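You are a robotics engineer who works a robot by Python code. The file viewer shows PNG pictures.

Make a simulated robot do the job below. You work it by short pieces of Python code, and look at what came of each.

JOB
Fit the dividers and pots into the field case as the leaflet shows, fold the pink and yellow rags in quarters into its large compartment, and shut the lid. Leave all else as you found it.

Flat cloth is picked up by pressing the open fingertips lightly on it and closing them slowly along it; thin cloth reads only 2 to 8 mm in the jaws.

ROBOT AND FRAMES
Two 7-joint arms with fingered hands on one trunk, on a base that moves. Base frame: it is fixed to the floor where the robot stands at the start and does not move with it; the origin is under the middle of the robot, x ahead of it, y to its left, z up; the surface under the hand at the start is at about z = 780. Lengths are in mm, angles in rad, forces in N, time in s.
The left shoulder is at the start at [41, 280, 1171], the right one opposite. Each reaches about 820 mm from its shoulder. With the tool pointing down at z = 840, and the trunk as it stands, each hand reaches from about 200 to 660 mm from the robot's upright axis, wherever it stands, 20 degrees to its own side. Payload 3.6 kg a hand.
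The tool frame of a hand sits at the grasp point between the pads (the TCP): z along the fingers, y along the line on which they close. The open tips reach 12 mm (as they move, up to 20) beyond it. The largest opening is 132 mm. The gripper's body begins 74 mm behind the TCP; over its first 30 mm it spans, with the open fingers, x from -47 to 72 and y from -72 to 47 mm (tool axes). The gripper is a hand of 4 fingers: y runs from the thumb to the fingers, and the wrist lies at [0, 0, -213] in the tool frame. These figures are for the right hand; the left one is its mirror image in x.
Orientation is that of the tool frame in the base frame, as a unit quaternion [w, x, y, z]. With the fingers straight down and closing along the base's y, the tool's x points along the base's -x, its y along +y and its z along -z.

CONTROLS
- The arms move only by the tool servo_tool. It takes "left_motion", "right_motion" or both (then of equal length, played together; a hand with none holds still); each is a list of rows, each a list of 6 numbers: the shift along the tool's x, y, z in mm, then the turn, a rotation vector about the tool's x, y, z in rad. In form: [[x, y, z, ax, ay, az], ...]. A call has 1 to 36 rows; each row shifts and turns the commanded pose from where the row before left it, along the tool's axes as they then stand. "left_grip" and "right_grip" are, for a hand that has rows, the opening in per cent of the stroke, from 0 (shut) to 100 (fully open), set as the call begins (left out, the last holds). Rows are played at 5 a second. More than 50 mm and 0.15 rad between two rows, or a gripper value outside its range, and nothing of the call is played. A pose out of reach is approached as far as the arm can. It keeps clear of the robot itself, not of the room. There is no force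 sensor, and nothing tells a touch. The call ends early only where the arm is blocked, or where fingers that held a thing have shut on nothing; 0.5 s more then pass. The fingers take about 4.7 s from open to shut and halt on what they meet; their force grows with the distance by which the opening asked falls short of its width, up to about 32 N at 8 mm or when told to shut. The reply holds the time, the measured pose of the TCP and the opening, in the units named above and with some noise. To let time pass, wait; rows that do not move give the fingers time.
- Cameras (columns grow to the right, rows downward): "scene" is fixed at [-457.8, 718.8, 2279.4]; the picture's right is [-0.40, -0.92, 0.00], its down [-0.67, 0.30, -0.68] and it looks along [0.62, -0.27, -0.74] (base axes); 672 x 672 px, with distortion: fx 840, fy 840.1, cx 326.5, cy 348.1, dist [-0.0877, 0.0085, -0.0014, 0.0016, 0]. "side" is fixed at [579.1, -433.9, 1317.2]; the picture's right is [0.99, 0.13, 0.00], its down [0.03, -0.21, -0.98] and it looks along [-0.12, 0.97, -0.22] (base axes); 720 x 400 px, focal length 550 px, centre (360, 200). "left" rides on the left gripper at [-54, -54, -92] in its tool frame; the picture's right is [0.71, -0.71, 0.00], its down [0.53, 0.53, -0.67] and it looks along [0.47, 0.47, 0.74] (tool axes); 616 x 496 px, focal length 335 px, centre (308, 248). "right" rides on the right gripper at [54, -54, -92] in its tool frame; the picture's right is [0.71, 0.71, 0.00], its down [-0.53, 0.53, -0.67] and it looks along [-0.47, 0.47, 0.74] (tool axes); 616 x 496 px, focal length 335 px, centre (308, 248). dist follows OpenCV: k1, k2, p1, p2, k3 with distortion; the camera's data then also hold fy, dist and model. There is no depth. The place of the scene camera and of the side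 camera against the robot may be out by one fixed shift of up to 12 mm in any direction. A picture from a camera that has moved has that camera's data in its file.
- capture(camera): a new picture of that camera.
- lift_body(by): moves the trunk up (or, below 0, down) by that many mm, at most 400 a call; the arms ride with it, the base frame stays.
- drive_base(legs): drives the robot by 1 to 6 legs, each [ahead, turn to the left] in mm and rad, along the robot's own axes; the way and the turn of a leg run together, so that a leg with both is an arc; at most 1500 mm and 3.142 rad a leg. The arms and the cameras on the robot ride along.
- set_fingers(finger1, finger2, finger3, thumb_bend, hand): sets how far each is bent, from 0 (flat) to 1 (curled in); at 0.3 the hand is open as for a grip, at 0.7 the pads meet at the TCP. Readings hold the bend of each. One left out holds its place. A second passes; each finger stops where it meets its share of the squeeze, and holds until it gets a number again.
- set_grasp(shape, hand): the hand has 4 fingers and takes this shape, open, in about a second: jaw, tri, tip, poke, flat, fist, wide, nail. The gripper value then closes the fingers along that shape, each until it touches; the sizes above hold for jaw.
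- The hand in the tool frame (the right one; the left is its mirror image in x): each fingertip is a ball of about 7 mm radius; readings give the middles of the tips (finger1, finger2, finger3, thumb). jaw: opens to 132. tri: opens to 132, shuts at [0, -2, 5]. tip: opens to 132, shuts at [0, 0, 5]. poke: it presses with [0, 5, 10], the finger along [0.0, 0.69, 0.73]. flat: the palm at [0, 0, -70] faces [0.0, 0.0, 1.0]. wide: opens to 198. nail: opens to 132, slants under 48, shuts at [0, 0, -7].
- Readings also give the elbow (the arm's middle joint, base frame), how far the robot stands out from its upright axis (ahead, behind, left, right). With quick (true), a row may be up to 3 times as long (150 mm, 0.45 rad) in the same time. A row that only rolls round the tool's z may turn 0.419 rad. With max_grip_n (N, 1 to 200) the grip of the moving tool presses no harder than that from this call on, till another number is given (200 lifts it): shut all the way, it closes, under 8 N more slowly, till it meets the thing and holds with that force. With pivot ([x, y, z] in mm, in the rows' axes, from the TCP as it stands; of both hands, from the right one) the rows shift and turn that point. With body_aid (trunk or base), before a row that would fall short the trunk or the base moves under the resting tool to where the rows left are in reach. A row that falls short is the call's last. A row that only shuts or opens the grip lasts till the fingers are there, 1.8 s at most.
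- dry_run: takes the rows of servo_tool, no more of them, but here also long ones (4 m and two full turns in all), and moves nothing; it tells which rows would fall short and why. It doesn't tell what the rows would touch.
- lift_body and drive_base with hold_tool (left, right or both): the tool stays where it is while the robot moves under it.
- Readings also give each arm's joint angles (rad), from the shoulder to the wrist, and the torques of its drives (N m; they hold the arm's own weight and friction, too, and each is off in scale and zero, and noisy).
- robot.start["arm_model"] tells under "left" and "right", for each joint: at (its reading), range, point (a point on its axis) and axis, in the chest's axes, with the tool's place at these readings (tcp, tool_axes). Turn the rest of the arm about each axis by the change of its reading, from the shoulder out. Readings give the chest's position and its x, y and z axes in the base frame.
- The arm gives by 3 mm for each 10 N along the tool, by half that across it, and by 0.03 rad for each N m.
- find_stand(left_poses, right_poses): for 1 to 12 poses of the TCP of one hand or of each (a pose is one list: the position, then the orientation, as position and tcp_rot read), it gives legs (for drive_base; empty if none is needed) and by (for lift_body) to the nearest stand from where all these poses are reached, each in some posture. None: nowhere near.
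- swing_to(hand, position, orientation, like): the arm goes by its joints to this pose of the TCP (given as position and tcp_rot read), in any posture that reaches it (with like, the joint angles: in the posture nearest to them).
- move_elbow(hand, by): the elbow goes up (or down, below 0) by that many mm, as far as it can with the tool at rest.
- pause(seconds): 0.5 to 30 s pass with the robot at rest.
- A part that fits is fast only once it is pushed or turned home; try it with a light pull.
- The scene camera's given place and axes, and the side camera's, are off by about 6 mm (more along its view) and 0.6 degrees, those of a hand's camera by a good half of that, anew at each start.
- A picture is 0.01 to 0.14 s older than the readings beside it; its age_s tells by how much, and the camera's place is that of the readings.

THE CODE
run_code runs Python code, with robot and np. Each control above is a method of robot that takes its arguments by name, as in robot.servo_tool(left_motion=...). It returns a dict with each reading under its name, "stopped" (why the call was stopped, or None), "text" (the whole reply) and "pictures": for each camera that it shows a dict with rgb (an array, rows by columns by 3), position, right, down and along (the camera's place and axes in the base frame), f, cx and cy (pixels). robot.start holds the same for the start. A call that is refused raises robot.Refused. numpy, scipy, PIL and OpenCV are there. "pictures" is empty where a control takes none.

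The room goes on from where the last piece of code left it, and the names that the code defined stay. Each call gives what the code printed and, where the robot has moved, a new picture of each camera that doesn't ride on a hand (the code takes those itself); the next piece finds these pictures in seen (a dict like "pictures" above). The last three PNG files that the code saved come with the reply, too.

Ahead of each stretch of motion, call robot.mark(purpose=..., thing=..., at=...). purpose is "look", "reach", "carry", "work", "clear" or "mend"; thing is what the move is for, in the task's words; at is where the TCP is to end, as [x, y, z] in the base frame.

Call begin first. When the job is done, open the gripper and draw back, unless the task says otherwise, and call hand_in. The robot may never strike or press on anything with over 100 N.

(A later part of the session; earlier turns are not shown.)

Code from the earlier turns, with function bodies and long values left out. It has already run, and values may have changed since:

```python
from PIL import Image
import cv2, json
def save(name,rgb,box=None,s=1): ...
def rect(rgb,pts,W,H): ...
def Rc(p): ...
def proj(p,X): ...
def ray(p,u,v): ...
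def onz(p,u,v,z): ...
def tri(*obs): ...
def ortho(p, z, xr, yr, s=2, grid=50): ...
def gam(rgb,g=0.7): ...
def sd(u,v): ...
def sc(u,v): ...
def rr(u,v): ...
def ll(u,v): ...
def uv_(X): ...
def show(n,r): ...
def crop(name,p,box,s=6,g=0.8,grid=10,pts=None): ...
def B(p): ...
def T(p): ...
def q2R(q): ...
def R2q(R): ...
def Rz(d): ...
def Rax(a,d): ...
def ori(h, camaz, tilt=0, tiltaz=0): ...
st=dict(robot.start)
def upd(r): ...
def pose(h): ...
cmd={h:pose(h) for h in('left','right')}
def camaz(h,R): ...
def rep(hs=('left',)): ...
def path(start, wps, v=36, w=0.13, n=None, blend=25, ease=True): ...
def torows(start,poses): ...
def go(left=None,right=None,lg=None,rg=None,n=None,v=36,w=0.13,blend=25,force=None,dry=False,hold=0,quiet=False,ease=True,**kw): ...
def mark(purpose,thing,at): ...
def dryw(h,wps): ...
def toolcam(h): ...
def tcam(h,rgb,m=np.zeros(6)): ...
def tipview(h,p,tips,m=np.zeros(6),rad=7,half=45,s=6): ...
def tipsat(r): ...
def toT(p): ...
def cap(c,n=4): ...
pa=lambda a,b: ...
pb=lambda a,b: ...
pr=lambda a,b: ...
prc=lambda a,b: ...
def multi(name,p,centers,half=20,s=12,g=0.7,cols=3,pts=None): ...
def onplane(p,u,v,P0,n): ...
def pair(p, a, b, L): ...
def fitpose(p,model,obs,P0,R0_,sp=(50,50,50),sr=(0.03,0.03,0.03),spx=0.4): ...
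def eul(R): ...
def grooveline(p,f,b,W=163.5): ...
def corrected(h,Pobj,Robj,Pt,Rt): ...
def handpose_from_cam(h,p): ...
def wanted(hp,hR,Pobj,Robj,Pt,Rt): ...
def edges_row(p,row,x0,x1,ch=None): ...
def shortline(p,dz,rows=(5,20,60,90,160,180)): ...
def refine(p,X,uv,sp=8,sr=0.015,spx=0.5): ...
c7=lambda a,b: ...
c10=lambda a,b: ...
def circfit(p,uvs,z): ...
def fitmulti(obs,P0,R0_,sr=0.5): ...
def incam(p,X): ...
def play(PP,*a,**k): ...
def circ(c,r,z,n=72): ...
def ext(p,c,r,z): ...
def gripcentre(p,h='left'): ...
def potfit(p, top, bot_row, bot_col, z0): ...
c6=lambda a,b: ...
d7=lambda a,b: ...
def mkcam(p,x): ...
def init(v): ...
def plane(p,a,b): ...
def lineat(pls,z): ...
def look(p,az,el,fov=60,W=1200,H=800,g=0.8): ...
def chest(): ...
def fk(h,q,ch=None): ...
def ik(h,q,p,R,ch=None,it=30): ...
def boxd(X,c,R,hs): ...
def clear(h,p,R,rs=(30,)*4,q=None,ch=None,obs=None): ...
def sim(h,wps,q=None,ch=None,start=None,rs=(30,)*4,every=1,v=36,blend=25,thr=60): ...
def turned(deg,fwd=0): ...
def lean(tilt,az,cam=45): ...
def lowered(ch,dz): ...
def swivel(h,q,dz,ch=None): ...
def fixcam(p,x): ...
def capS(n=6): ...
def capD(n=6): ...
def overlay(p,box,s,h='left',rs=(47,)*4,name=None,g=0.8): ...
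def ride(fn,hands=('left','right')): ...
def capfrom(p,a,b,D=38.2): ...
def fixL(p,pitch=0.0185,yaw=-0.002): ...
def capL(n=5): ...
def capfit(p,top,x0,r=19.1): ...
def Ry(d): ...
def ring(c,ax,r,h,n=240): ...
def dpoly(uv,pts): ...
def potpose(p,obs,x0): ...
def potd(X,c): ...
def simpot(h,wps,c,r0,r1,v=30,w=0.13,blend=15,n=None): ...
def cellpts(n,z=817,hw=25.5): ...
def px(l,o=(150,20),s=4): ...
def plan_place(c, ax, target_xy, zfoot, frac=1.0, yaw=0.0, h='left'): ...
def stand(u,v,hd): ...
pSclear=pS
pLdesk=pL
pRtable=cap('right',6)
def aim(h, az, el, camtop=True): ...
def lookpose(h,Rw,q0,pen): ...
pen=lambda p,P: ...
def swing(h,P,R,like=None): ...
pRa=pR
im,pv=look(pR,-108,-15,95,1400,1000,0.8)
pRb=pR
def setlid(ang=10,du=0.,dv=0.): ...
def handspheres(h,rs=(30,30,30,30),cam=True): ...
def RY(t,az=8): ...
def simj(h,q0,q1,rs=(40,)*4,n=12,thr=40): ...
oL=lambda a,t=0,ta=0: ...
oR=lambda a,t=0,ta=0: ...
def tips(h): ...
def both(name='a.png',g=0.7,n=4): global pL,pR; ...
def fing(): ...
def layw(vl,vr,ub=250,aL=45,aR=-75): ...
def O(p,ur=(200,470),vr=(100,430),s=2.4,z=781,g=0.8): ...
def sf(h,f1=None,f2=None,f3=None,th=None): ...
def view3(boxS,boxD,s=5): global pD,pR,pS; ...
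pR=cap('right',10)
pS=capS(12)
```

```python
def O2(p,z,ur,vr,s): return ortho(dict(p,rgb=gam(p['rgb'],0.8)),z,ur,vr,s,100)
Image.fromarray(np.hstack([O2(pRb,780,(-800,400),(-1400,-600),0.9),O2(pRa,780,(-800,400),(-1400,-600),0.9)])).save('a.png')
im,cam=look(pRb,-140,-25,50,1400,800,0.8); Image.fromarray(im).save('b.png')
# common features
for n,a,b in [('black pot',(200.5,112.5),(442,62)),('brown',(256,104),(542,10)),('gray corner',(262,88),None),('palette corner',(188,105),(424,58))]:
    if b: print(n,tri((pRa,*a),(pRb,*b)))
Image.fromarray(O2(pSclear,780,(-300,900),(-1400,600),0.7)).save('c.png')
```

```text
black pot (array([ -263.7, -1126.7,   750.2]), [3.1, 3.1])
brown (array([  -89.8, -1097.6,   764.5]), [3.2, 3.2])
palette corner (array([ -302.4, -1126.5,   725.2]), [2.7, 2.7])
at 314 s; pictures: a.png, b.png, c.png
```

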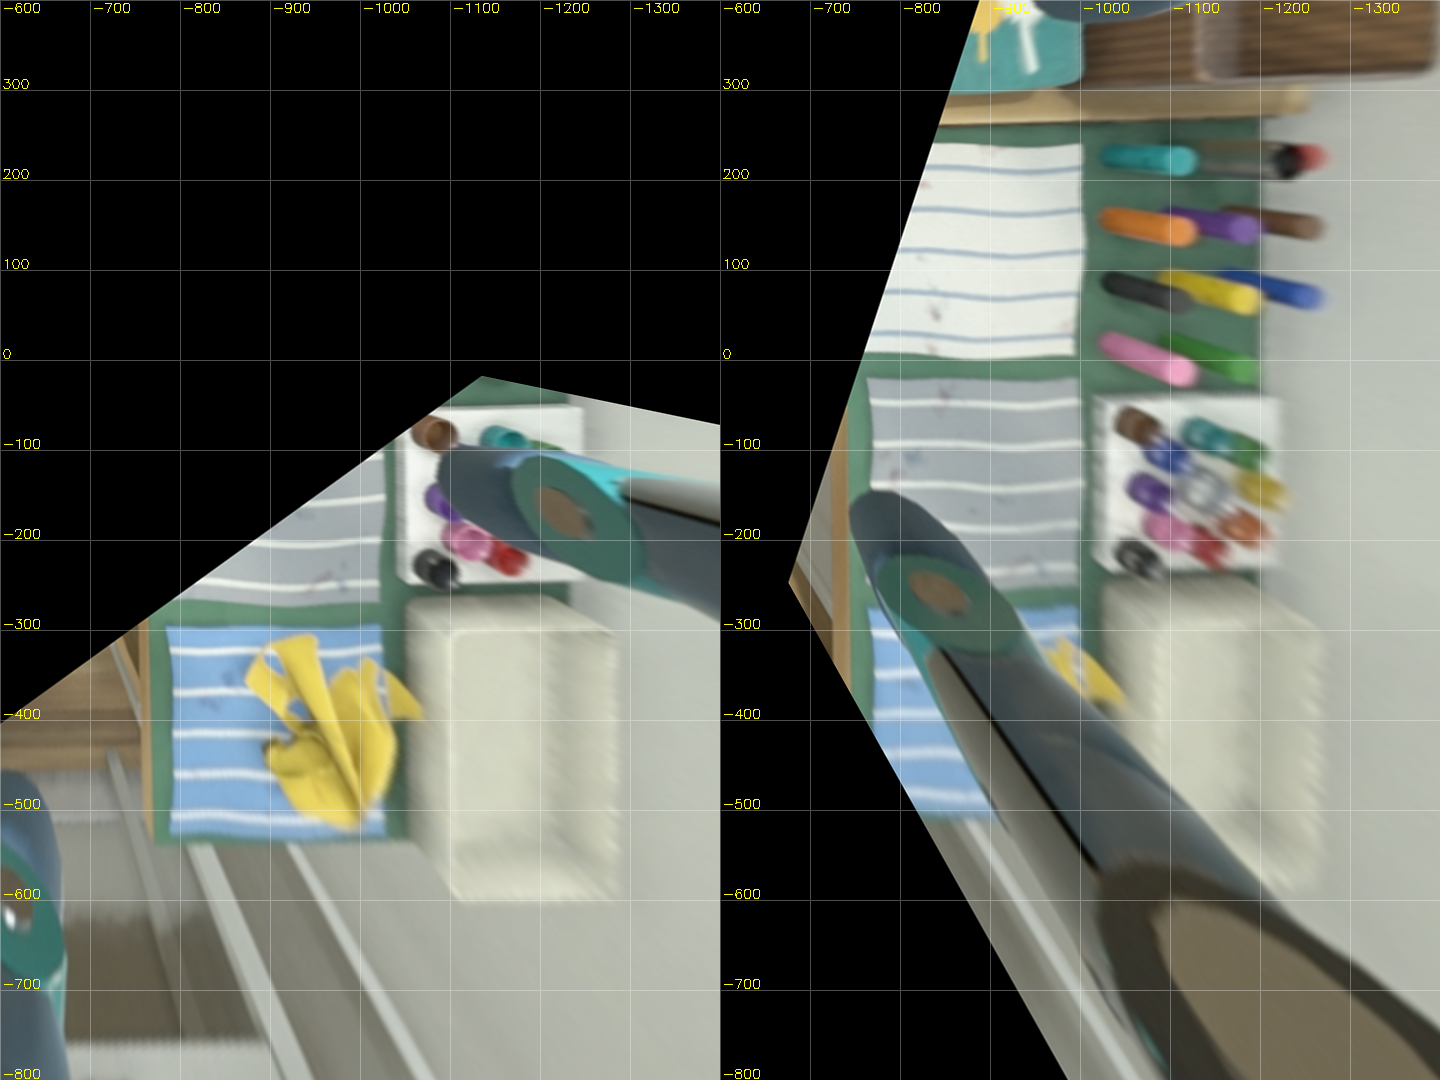

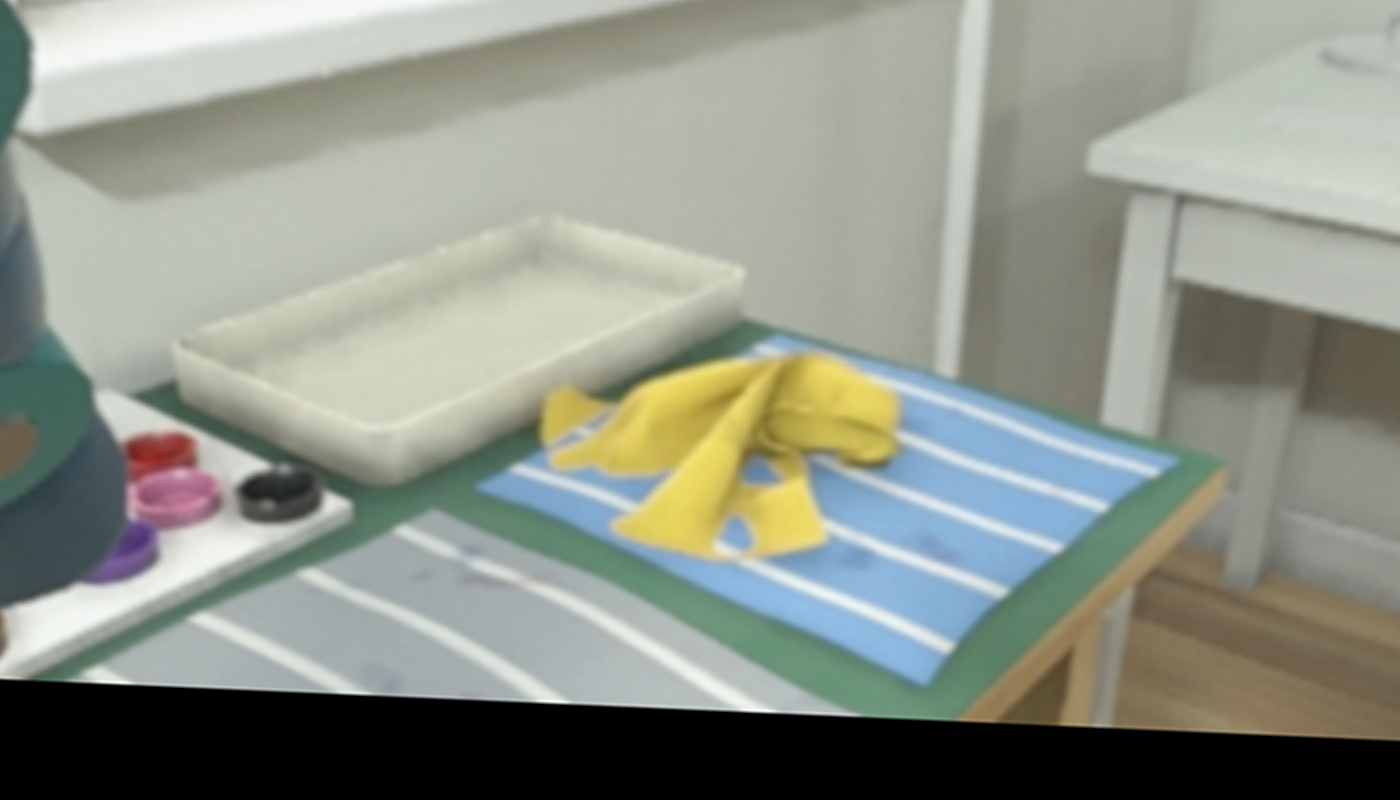

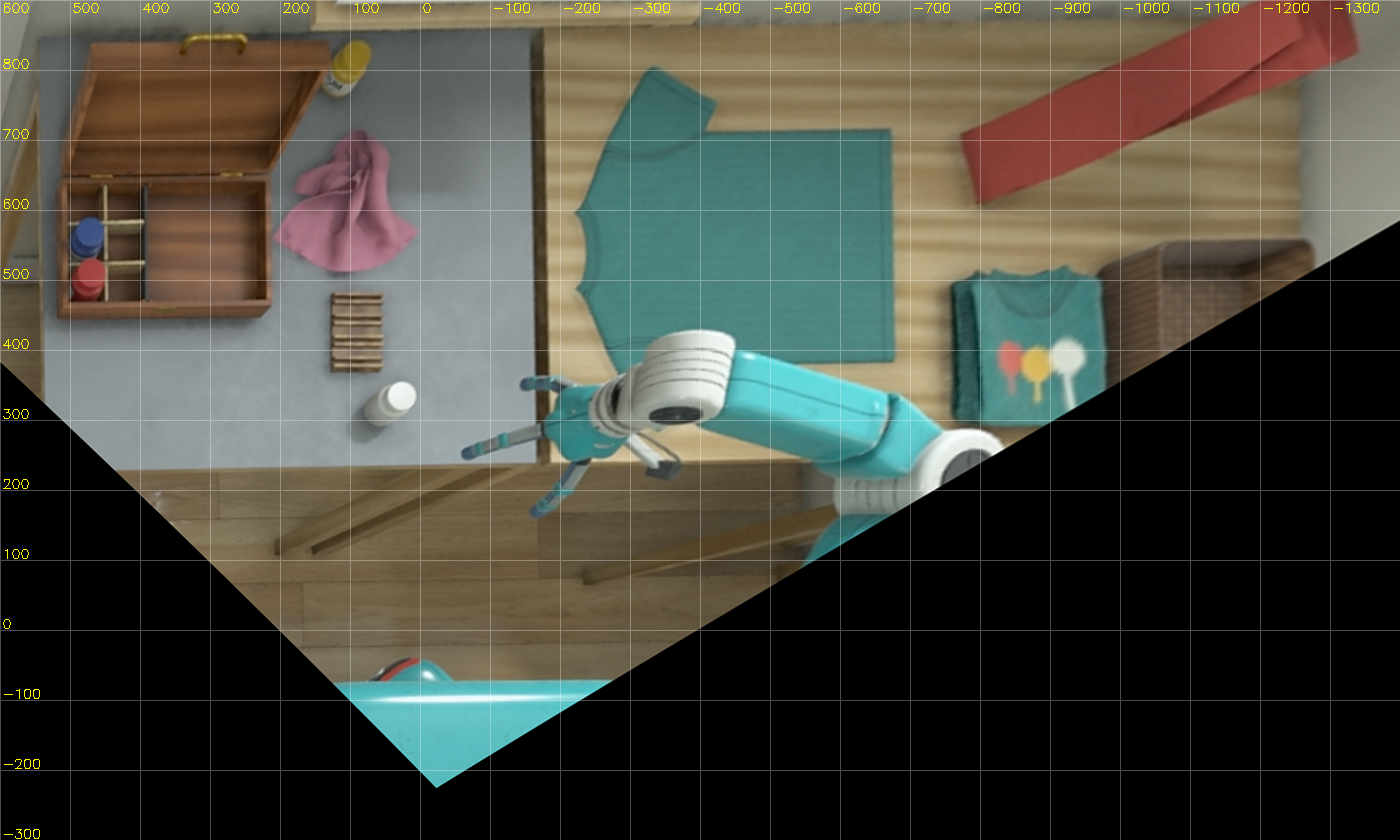

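```python
for z in (720,750,780): print(z,'desk corner',onz(cam,1090,150,z).round(),'desk edge',onz(cam,1400,215,z).round(), 'green corner',onz(cam,1228,462,z).round())
print('desk back leg foot',onz(cam,1242,588,0).round())
im,cam2=look(pRb,-150,-15,100,1500,1000,0.7); Image.fromarray(im).save('a.png')
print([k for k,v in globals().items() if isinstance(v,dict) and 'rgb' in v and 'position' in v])
```

```text
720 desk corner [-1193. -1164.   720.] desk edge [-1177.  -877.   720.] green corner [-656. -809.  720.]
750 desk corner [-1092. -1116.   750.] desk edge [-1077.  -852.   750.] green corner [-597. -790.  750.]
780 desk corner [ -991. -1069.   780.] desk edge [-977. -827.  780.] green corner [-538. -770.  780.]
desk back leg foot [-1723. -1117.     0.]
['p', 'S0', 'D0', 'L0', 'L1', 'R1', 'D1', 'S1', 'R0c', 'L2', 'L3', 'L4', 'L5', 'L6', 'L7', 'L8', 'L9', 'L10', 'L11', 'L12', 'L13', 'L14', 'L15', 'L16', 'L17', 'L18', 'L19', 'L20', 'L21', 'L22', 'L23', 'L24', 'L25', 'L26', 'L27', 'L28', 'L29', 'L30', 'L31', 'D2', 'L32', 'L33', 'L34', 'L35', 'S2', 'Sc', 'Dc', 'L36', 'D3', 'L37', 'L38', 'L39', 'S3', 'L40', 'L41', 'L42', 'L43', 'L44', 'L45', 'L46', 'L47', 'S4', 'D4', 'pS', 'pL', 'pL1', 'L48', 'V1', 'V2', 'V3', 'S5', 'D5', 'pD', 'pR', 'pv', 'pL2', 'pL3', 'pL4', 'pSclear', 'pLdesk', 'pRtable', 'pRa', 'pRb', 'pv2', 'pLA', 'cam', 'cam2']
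at 314 s; pictures: a.png
```

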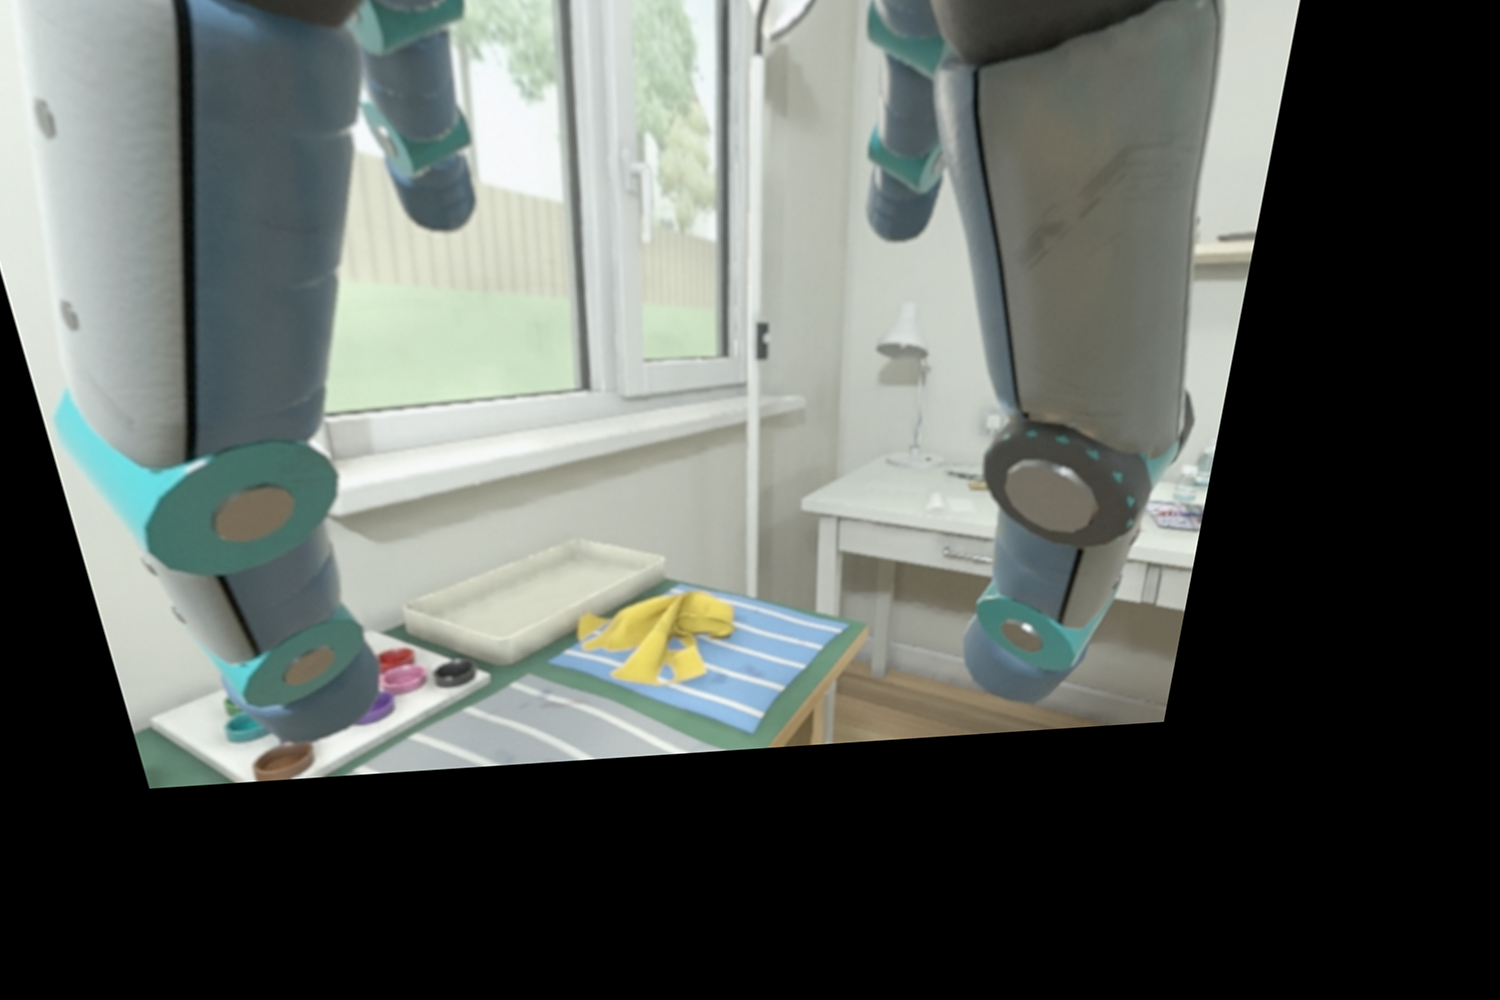

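```python
ims=[]
for p in (pLdesk,pRtable):
    print(p['position'].round(),np.round(p['along'],2))
    ims.append(cv2.resize(gam(p['rgb'],0.7),None,fx=1.5,fy=1.5,interpolation=cv2.INTER_CUBIC))
Image.fromarray(np.hstack(ims)).save('a.png')
pL=capL()
Image.fromarray(np.hstack([O2(pL,0,(-1800,400),(-1300,900),0.35),O2(pLdesk,0,(-1800,400),(-1300,900),0.35)])).save('b.png')
Image.fromarray(cv2.resize(gam(pL['rgb'],0.7),None,fx=2,fy=2,interpolation=cv2.INTER_CUBIC)).save('c.png')
```

```text
[  46.  689. 1138.] [-0.3  0.6 -0.7]
[ 124.  -30. 1165.] [ 0.4  0.5 -0.7]
at 314 s; pictures: a.png, b.png, c.png
```

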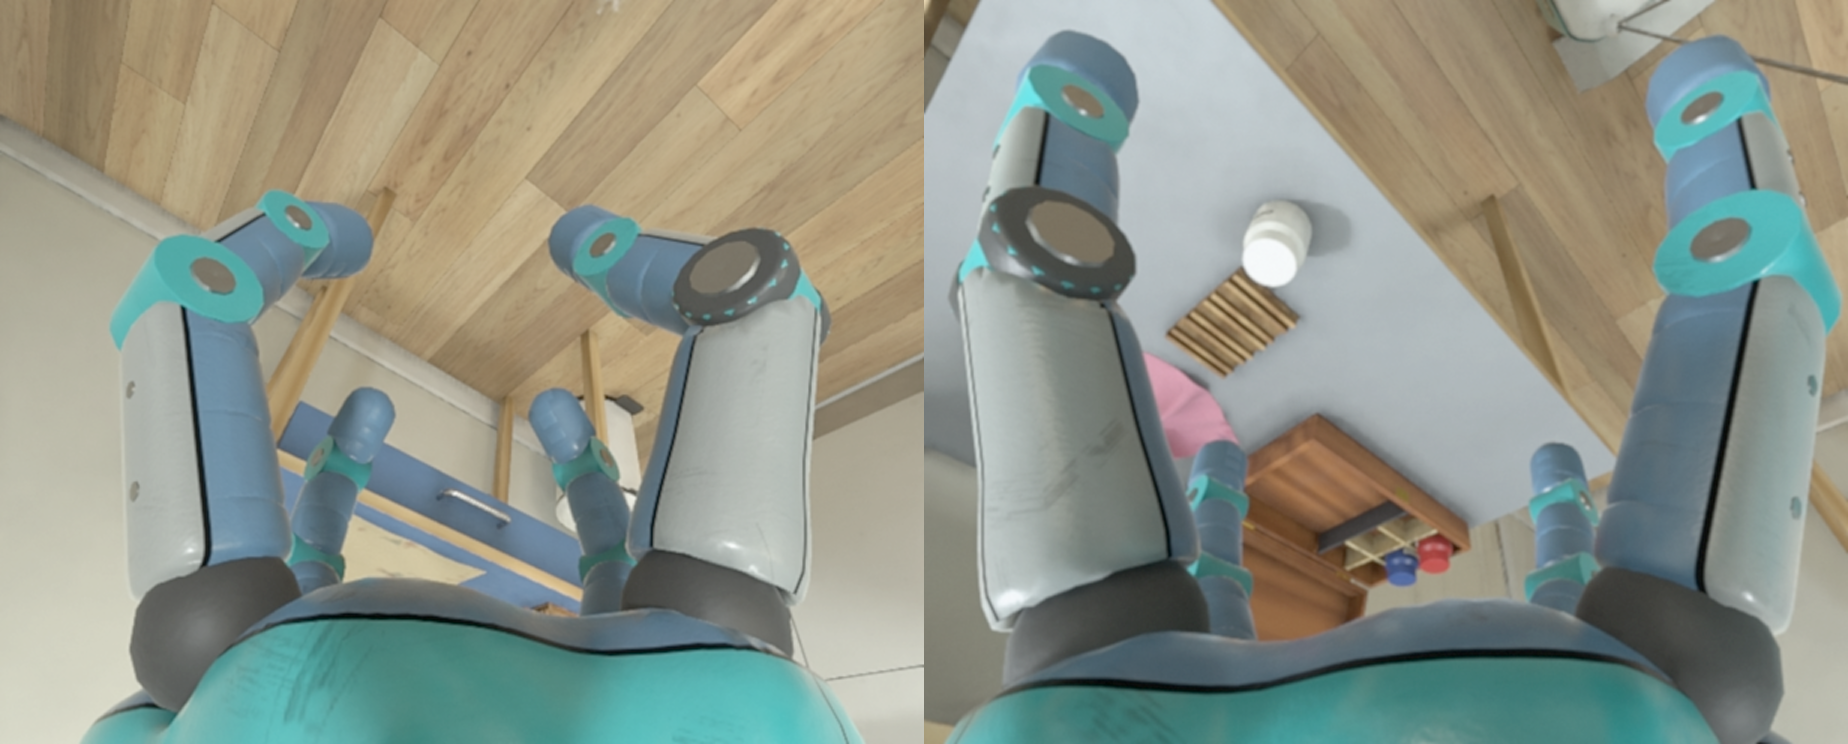

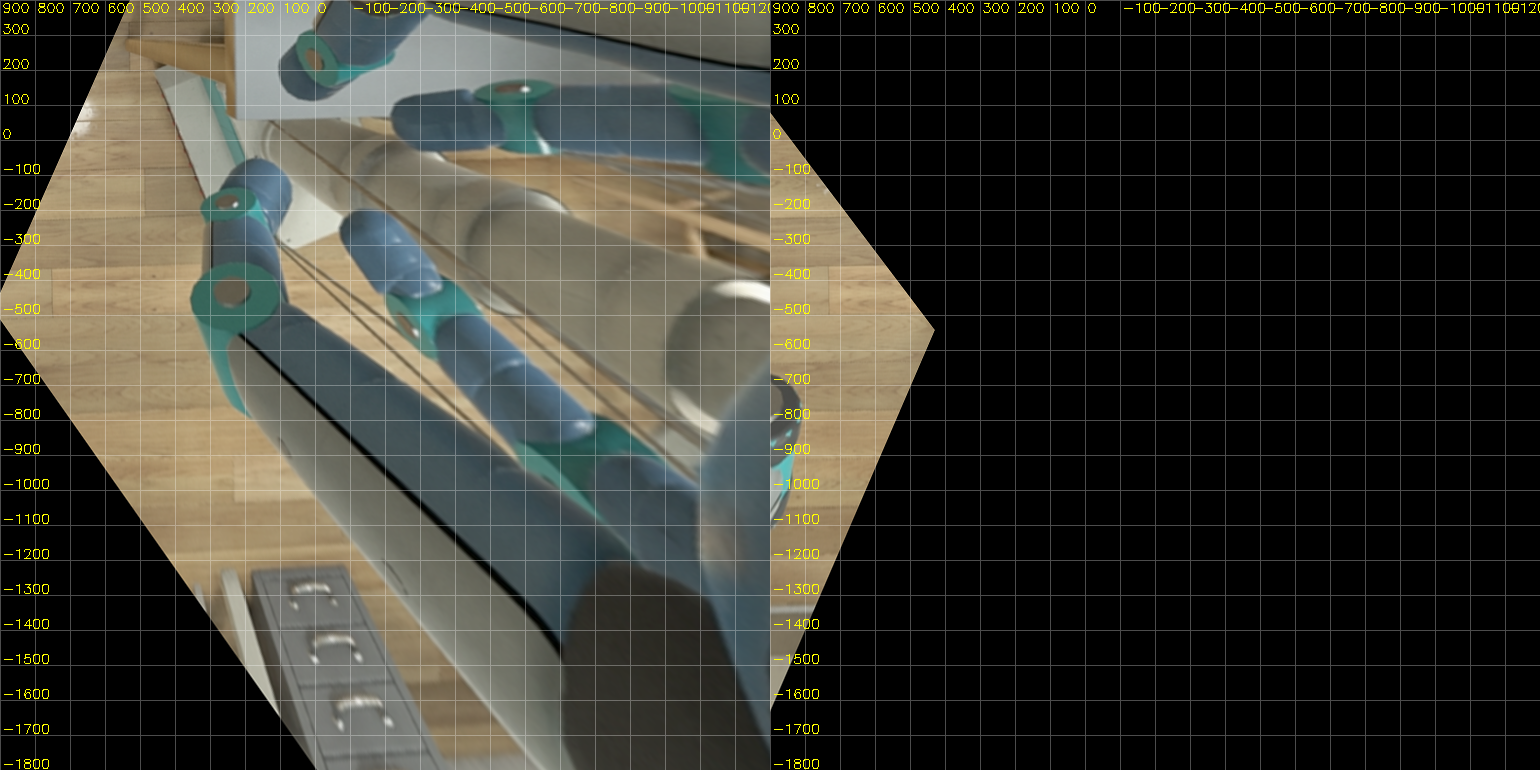

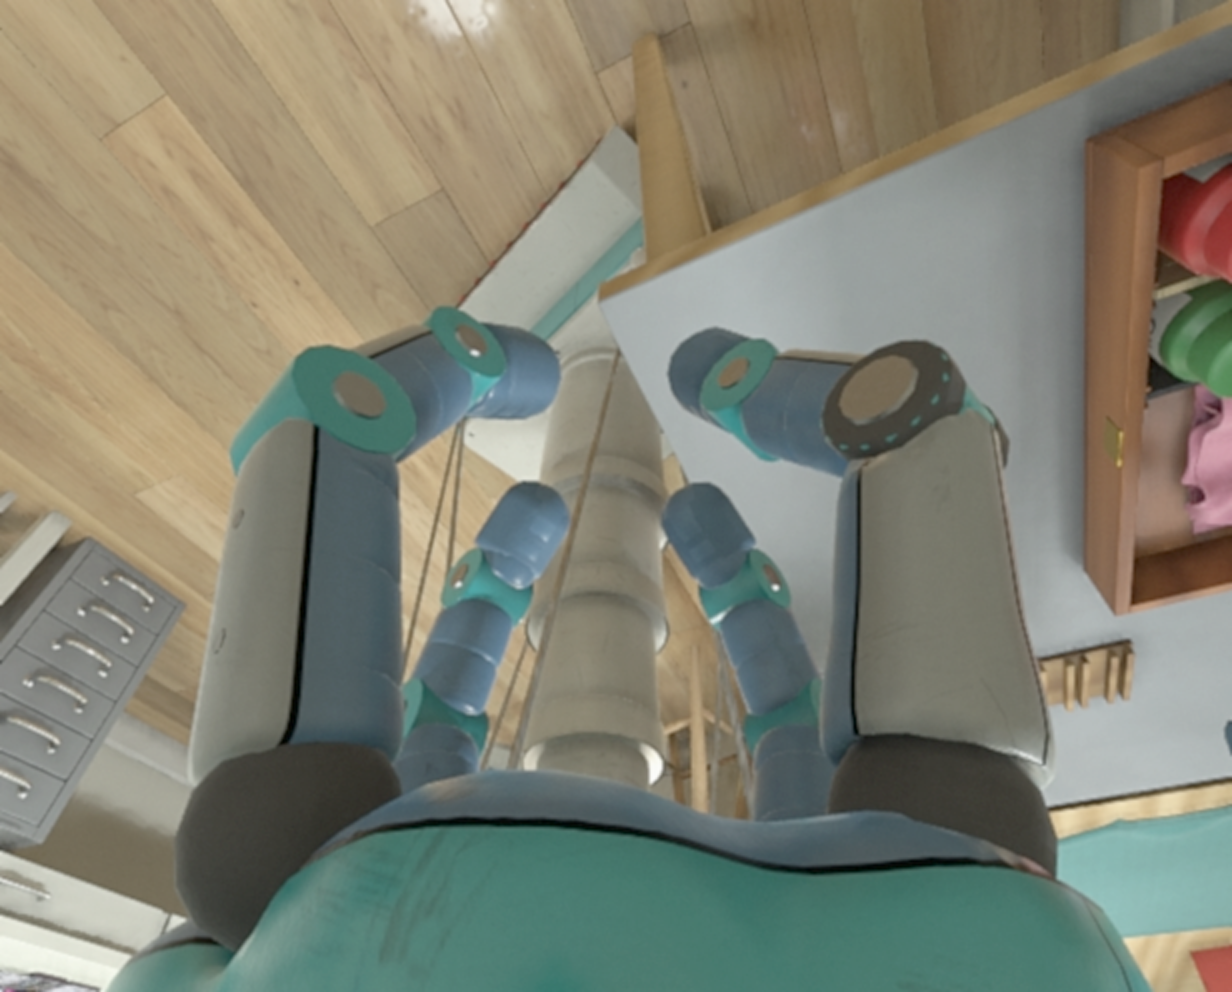

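```python
pPink=dict(S=capS(),R=cap('right',4))
WR=[(np.array([465,186,1020.]),oR(-128.5))]
WL=[(np.array([385,476,1020.]),oL(118))]
q=sim('left',WL,rs=(60,)*4,every=3,thr=60); q=sim('right',WR,rs=(60,)*4,every=3,thr=60)
def plan(legs,u=None,v=None,hd=None):
    b=st['robot x, y, heading']; o=T(np.r_[b[:2],0])[:2] if u is None else np.array([u,v],float); h=(b[2]-np.radians(20)) if hd is None else np.radians(hd)
    c=o+50*np.array([np.cos(h),np.sin(h)])
    for L,a in legs:
        ch=L*np.sinc(a/2/np.pi); c=c+ch*np.array([np.cos(h+a/2),np.sin(h+a/2)]); h+=a
        print((c-50*np.array([np.cos(h),np.sin(h)])).round(),round(np.degrees(h),1))
legs=[[-400,-0.55],[150,-1.55],[500,0.154]]
plan(legs)
```

```text
0 [275. 584. 992.] elb [  32.  740. 1234.] q [1.36, 1.44, -1.25, 2.2, -1.44, 1.46, 1.11] e0.000 {}
3 [ 326.  534. 1005.] elb [ 105.  721. 1230.] q [1.46, 1.21, -1.26, 2.08, -1.43, 1.51, 1.63] e0.000 {}
6 [ 377.  484. 1018.] elb [ 168.  685. 1234.] q [1.56, 0.99, -1.28, 1.91, -1.41, 1.54, 2.08] e0.000 {}
7 [ 385.  476. 1020.] elb [ 178.  678. 1235.] q [1.57, 0.95, -1.29, 1.88, -1.41, 1.55, 2.15] e0.000 {}
0 [500. 260. 937.] elb [ 500.  -23. 1215.] q [1.63, 0.61, -1.53, 1.61, 1.69, -1.33, 0.06] e0.000 {}
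3 [ 470.  196. 1008.] elb [ 497.  -89. 1262.] q [1.71, 0.86, -1.46, 1.92, 1.78, -1.41, 0.09] e0.000 {}
4 [ 465.  186. 1020.] elb [ 494. -100. 1269.] q [1.73, 0.89, -1.44, 1.96, 1.81, -1.42, 0.09] e0.000 {}
[-348.  147.] -10.0
[-212.   78.] -98.8
[-258. -420.] -90.0
at 314 s; pictures: none, as the robot has not moved
```

```python
legs=[[-430,-0.55],[60,-1.67],[530,0.275]]
plan(legs)
mark('reach','yellow rag',(-380,-880,1020))
r=go(left=WL,right=WR,lg=80,rg=80,v=30)
r=ride(lambda: robot.drive_base(legs=legs))
b=st['robot x, y, heading']; print(T(np.r_[b[:2],0]),np.degrees(b[2])-20); rep(('left','right'))
both(g=0.9)
```

```text
[-377.  144.] -10.0
[-286.  139.] -105.7
[-371. -383.] -89.9
left T [ 383.1  473.2 1020.3] az 117.7 z [-0.006, 0.008, -1.0] w 103.0 err [-1.9 -2.8  0.3] 0.011 j [1.57, 0.94, -1.28, 1.89, -1.41, 1.57, 2.16] elb [ 180.1  676.3 1235. ]
right T [ 466.2  185.4 1023.3] az -128.9 z [0.001, 0.006, -1.0] w 105.3 err [ 1.2 -0.6  3.3] 0.009 j [1.73, 0.9, -1.44, 1.96, 1.81, -1.42, 0.09] elb [ 493.7 -102.1 1272. ]
t 316.4 stopped None
base [-206.0, -556.1, -1.218] stopped None t 326.5
[-383.8 -452.1    0. ] -89.78625944693427
left T [-213.6 -876.8 1020.9] az 6.0 z [0.012, 0.003, -1.0] w 103.0 err [-1.9  2.8  0.3] 0.011 j [1.57, 0.94, -1.28, 1.89, -1.41, 1.57, 2.16] elb [  50.8 -764.3 1233.9]
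right T [-511.8 -849.1 1023.5] az 119.9 z [0.005, -0.002, -1.0] w 105.3 err [-1.  -0.9  3.3] 0.009 j [1.73, 0.91, -1.43, 1.96, 1.81, -1.43, 0.08] elb [-789.7 -769.4 1271. ]
t 326.5 stopped None
at 326 s; pictures: scene, side, a.png
```

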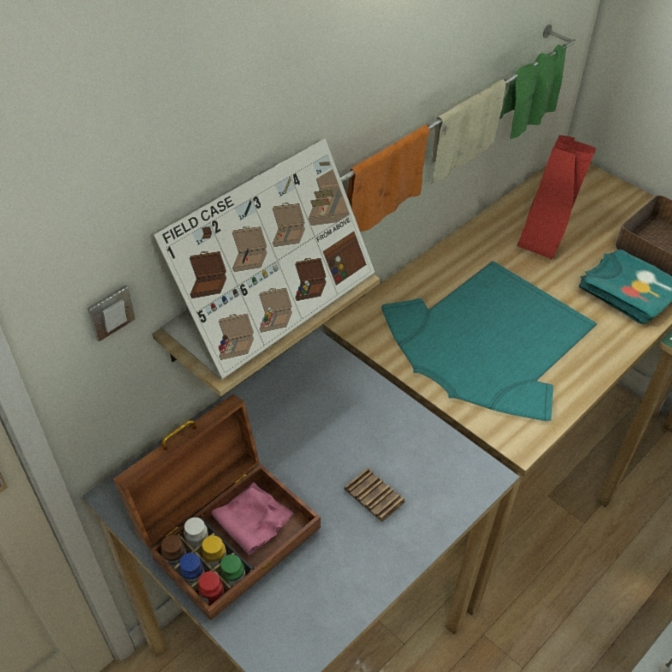

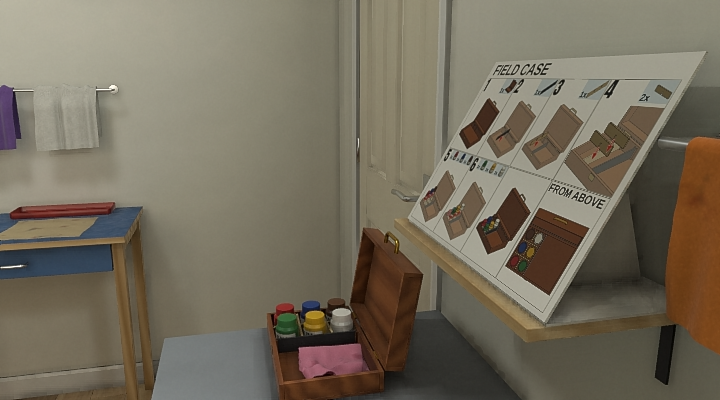

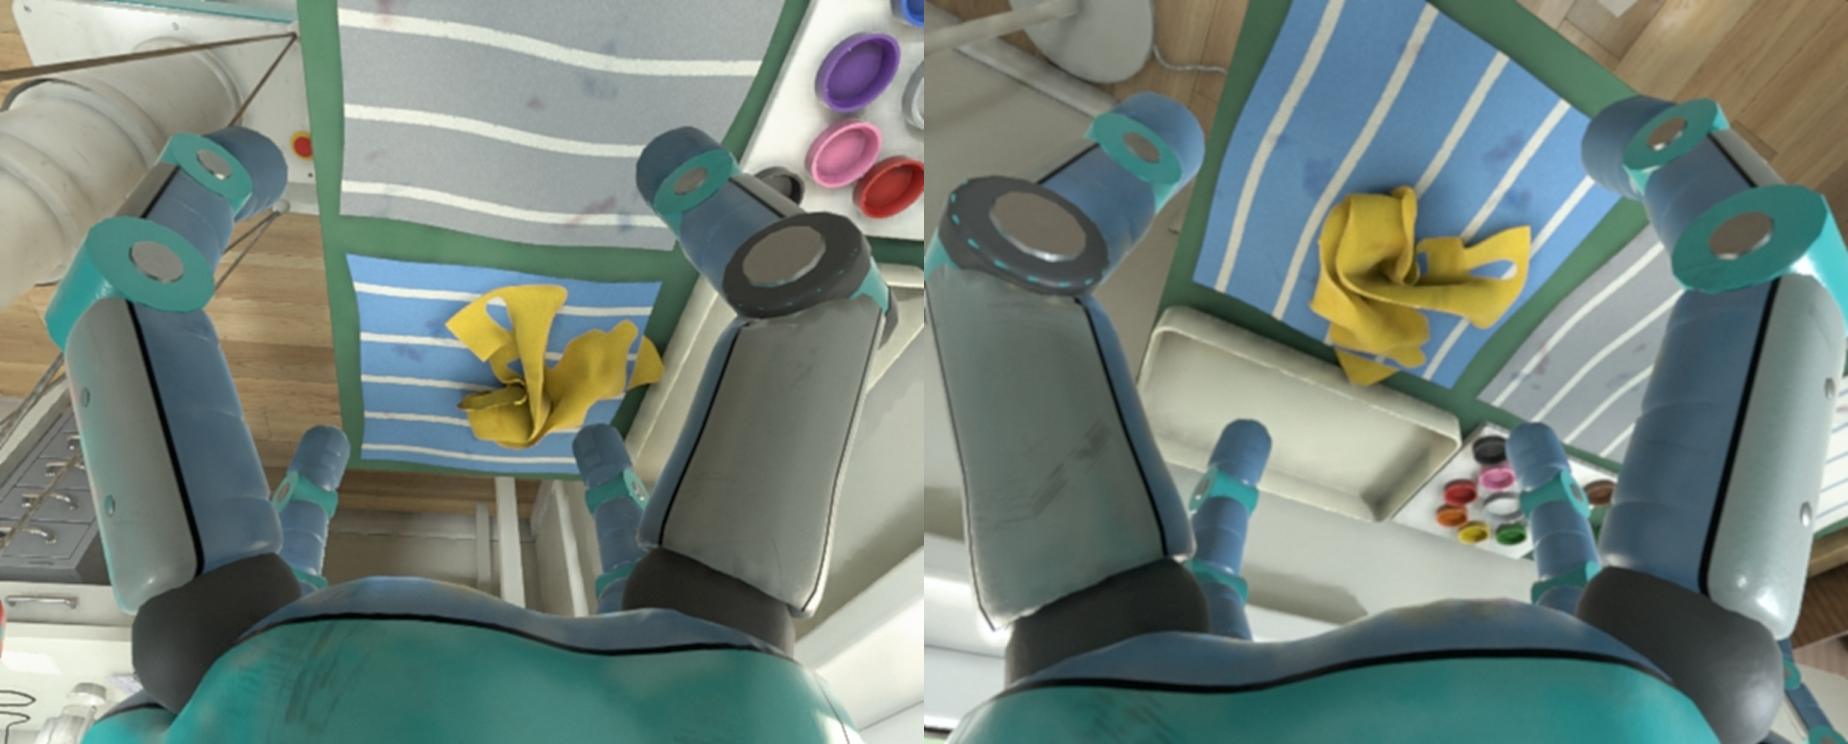

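```python
pL=capL(10); pR=cap('right',10); pLy,pRy=pL,pR
crop('a.png',pL,(215,155,465,330),6,0.8)
crop('b.png',pR,(230,105,430,275),7,0.8)
pS=capS(); pSclear2=pS
crop('c.png',pS,(140,440,340,620),6,0.8);
```

```text
at 326 s; pictures: a.png, b.png, c.png
```

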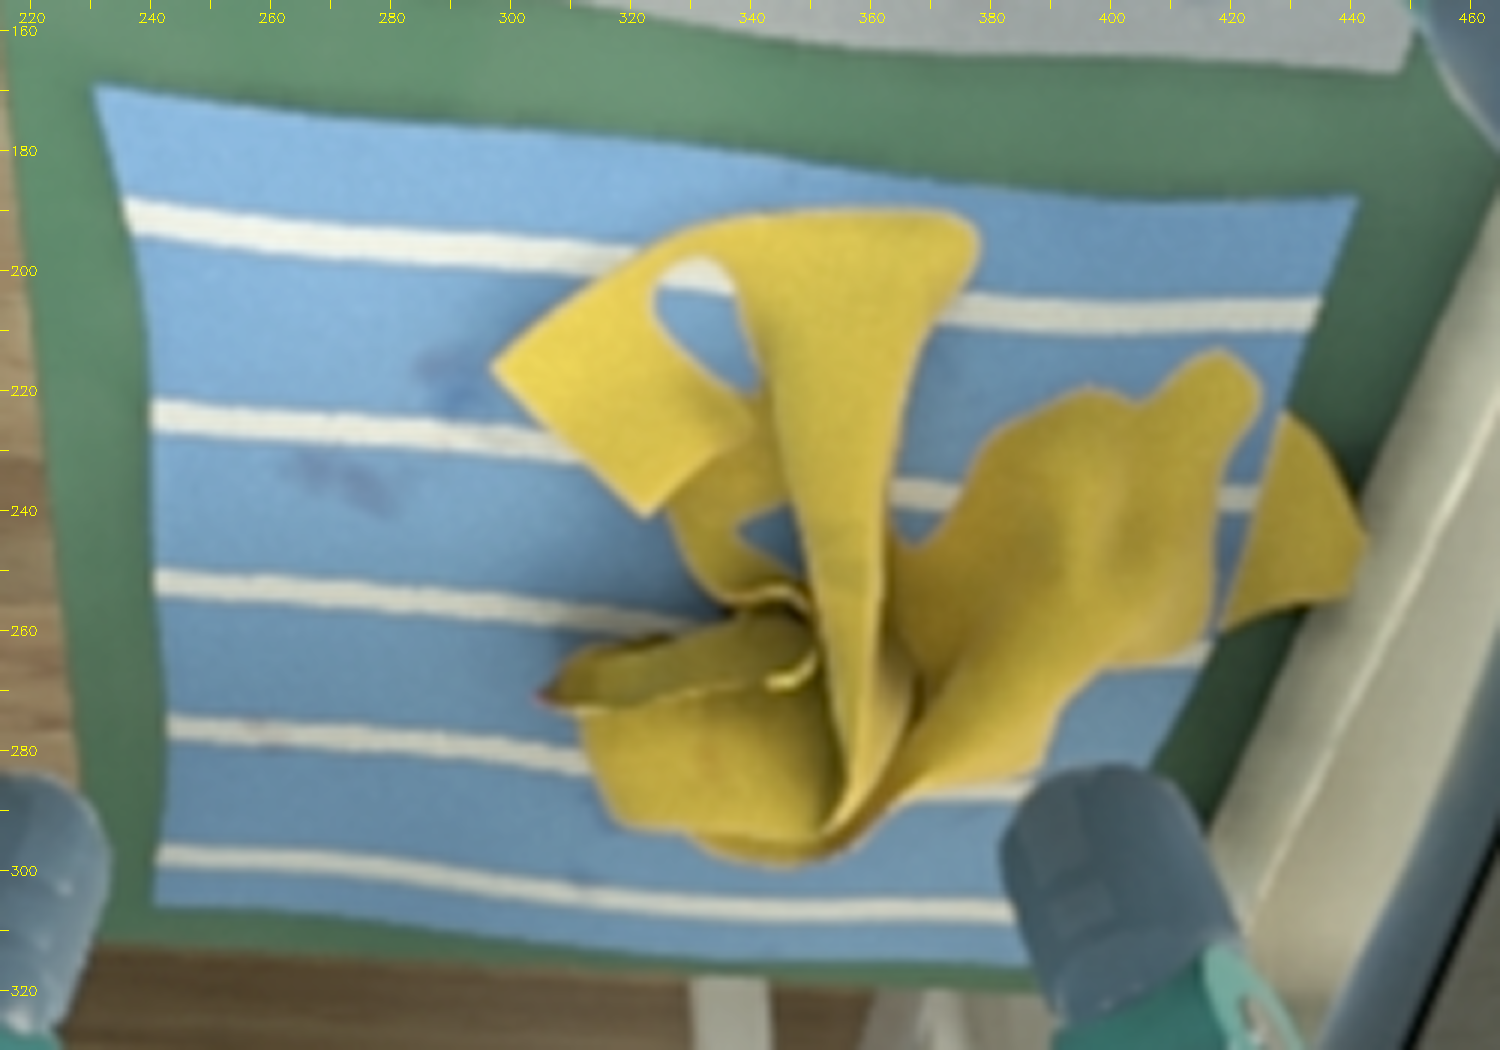

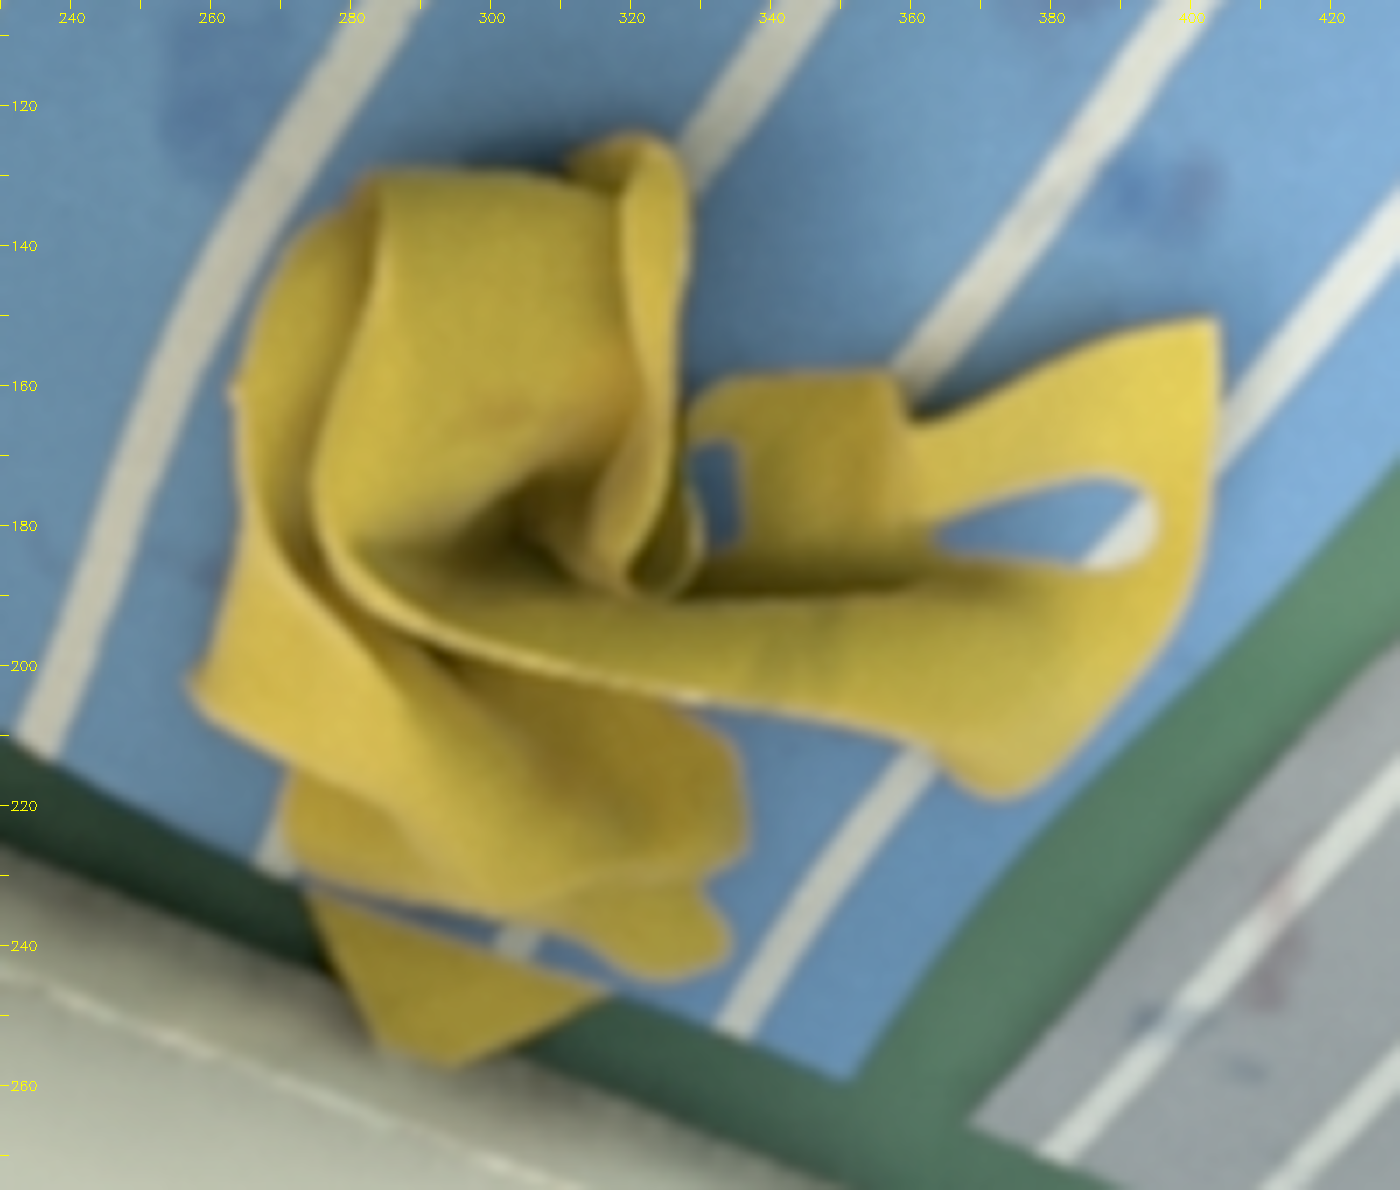

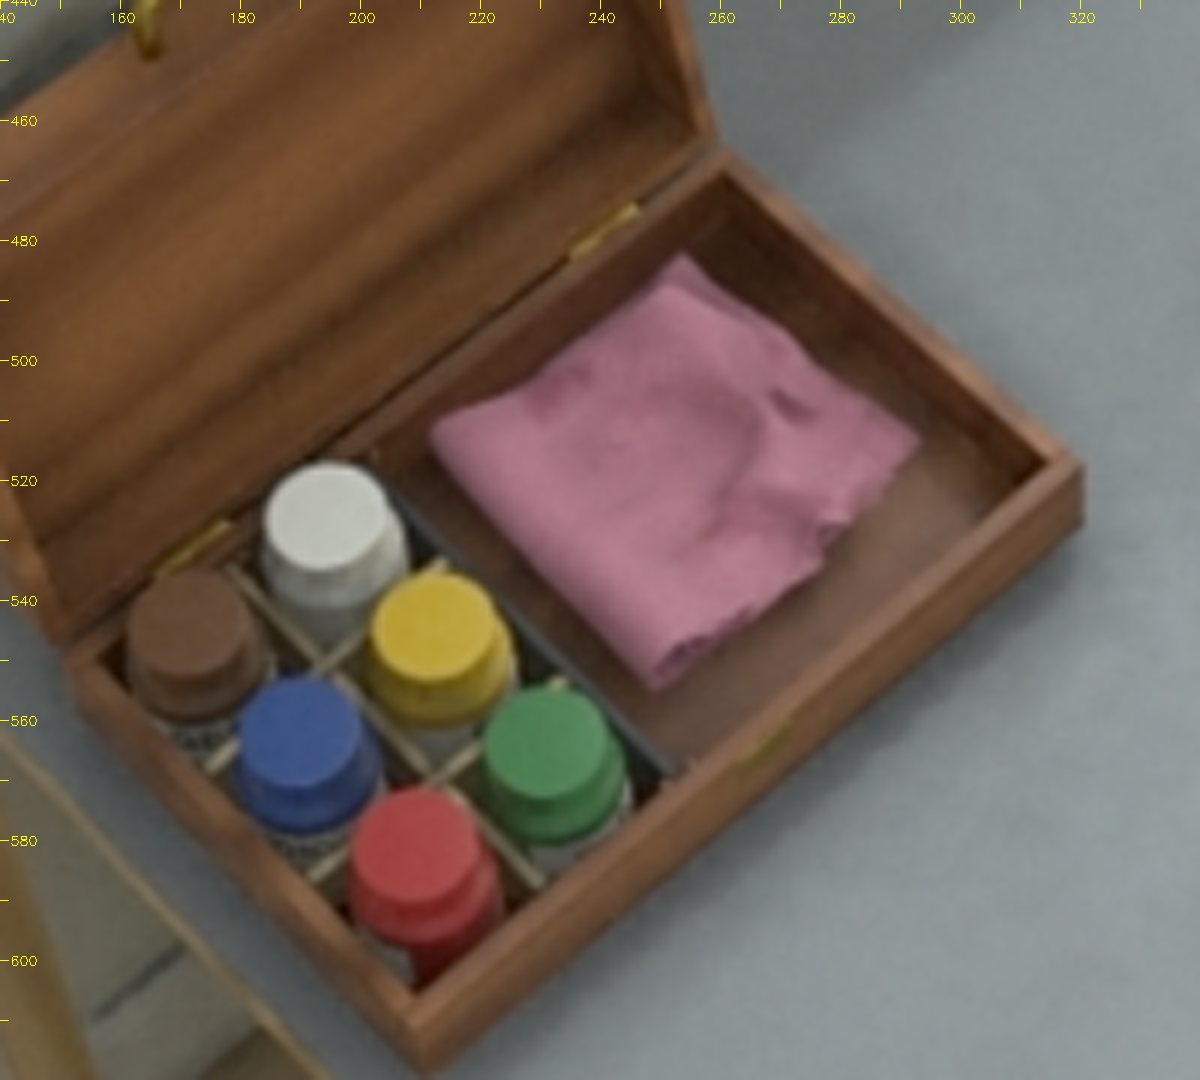

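```python
for n,a,b in [('K1',(296.7,216),(404.3,150.5)),('K2',(443,245.5),(292,257.3)),('blue far-left corner',(441.5,187.5),(350.8,259.5)),('gray corner',(448.3,167),(368,265)),('edge cross',(428.5,223.5),(317,246.3)),('edge cross2',(418.5,260.5),(273.5,232.5)),('kink',(322.5,241),(359.5,165.5)),('bulge',(374,192),(373,219)),('curl',(304.5,271),(318,124.5)),('peak',(352,295),(277,182)),('hole',(331,197.5),(395.5,179.5))]:
    X,e=tri((pL,*a),(pR,*b)); print(n,X.round(1),e)
Image.fromarray(np.hstack([ortho(dict(p,rgb=gam(p['rgb'],0.8)),745,(-600,-300),(-1180,-830),2.4,20) for p in (pL,pR)])).save('a.png')
```

```text
K1 [-374.4 -876.1  772.2] [2.9, 2.9]
K2 [ -403.8 -1077.4   770.2] [0.7, 0.7]
blue far-left corner [ -323.  -1047.1   761.8] [0.3, 0.3]
gray corner [ -295.3 -1043.4   763.6] [1.1, 1.1]
edge cross [ -378.2 -1051.2   758.8] [0.0, 0.0]
edge cross2 [ -443.2 -1059.1   758.6] [0.1, 0.1]
kink [-407.6 -913.2  775.7] [2.1, 2.1]
bulge [-339.2 -970.6  759.9] [1.2, 1.2]
curl [-470.4 -897.1  769.7] [0.7, 0.7]
peak [-482.8 -965.   797.1] [1.3, 1.3]
hole [-351.5 -915.1  758.5] [3.9, 3.9]
at 326 s; pictures: a.png
```

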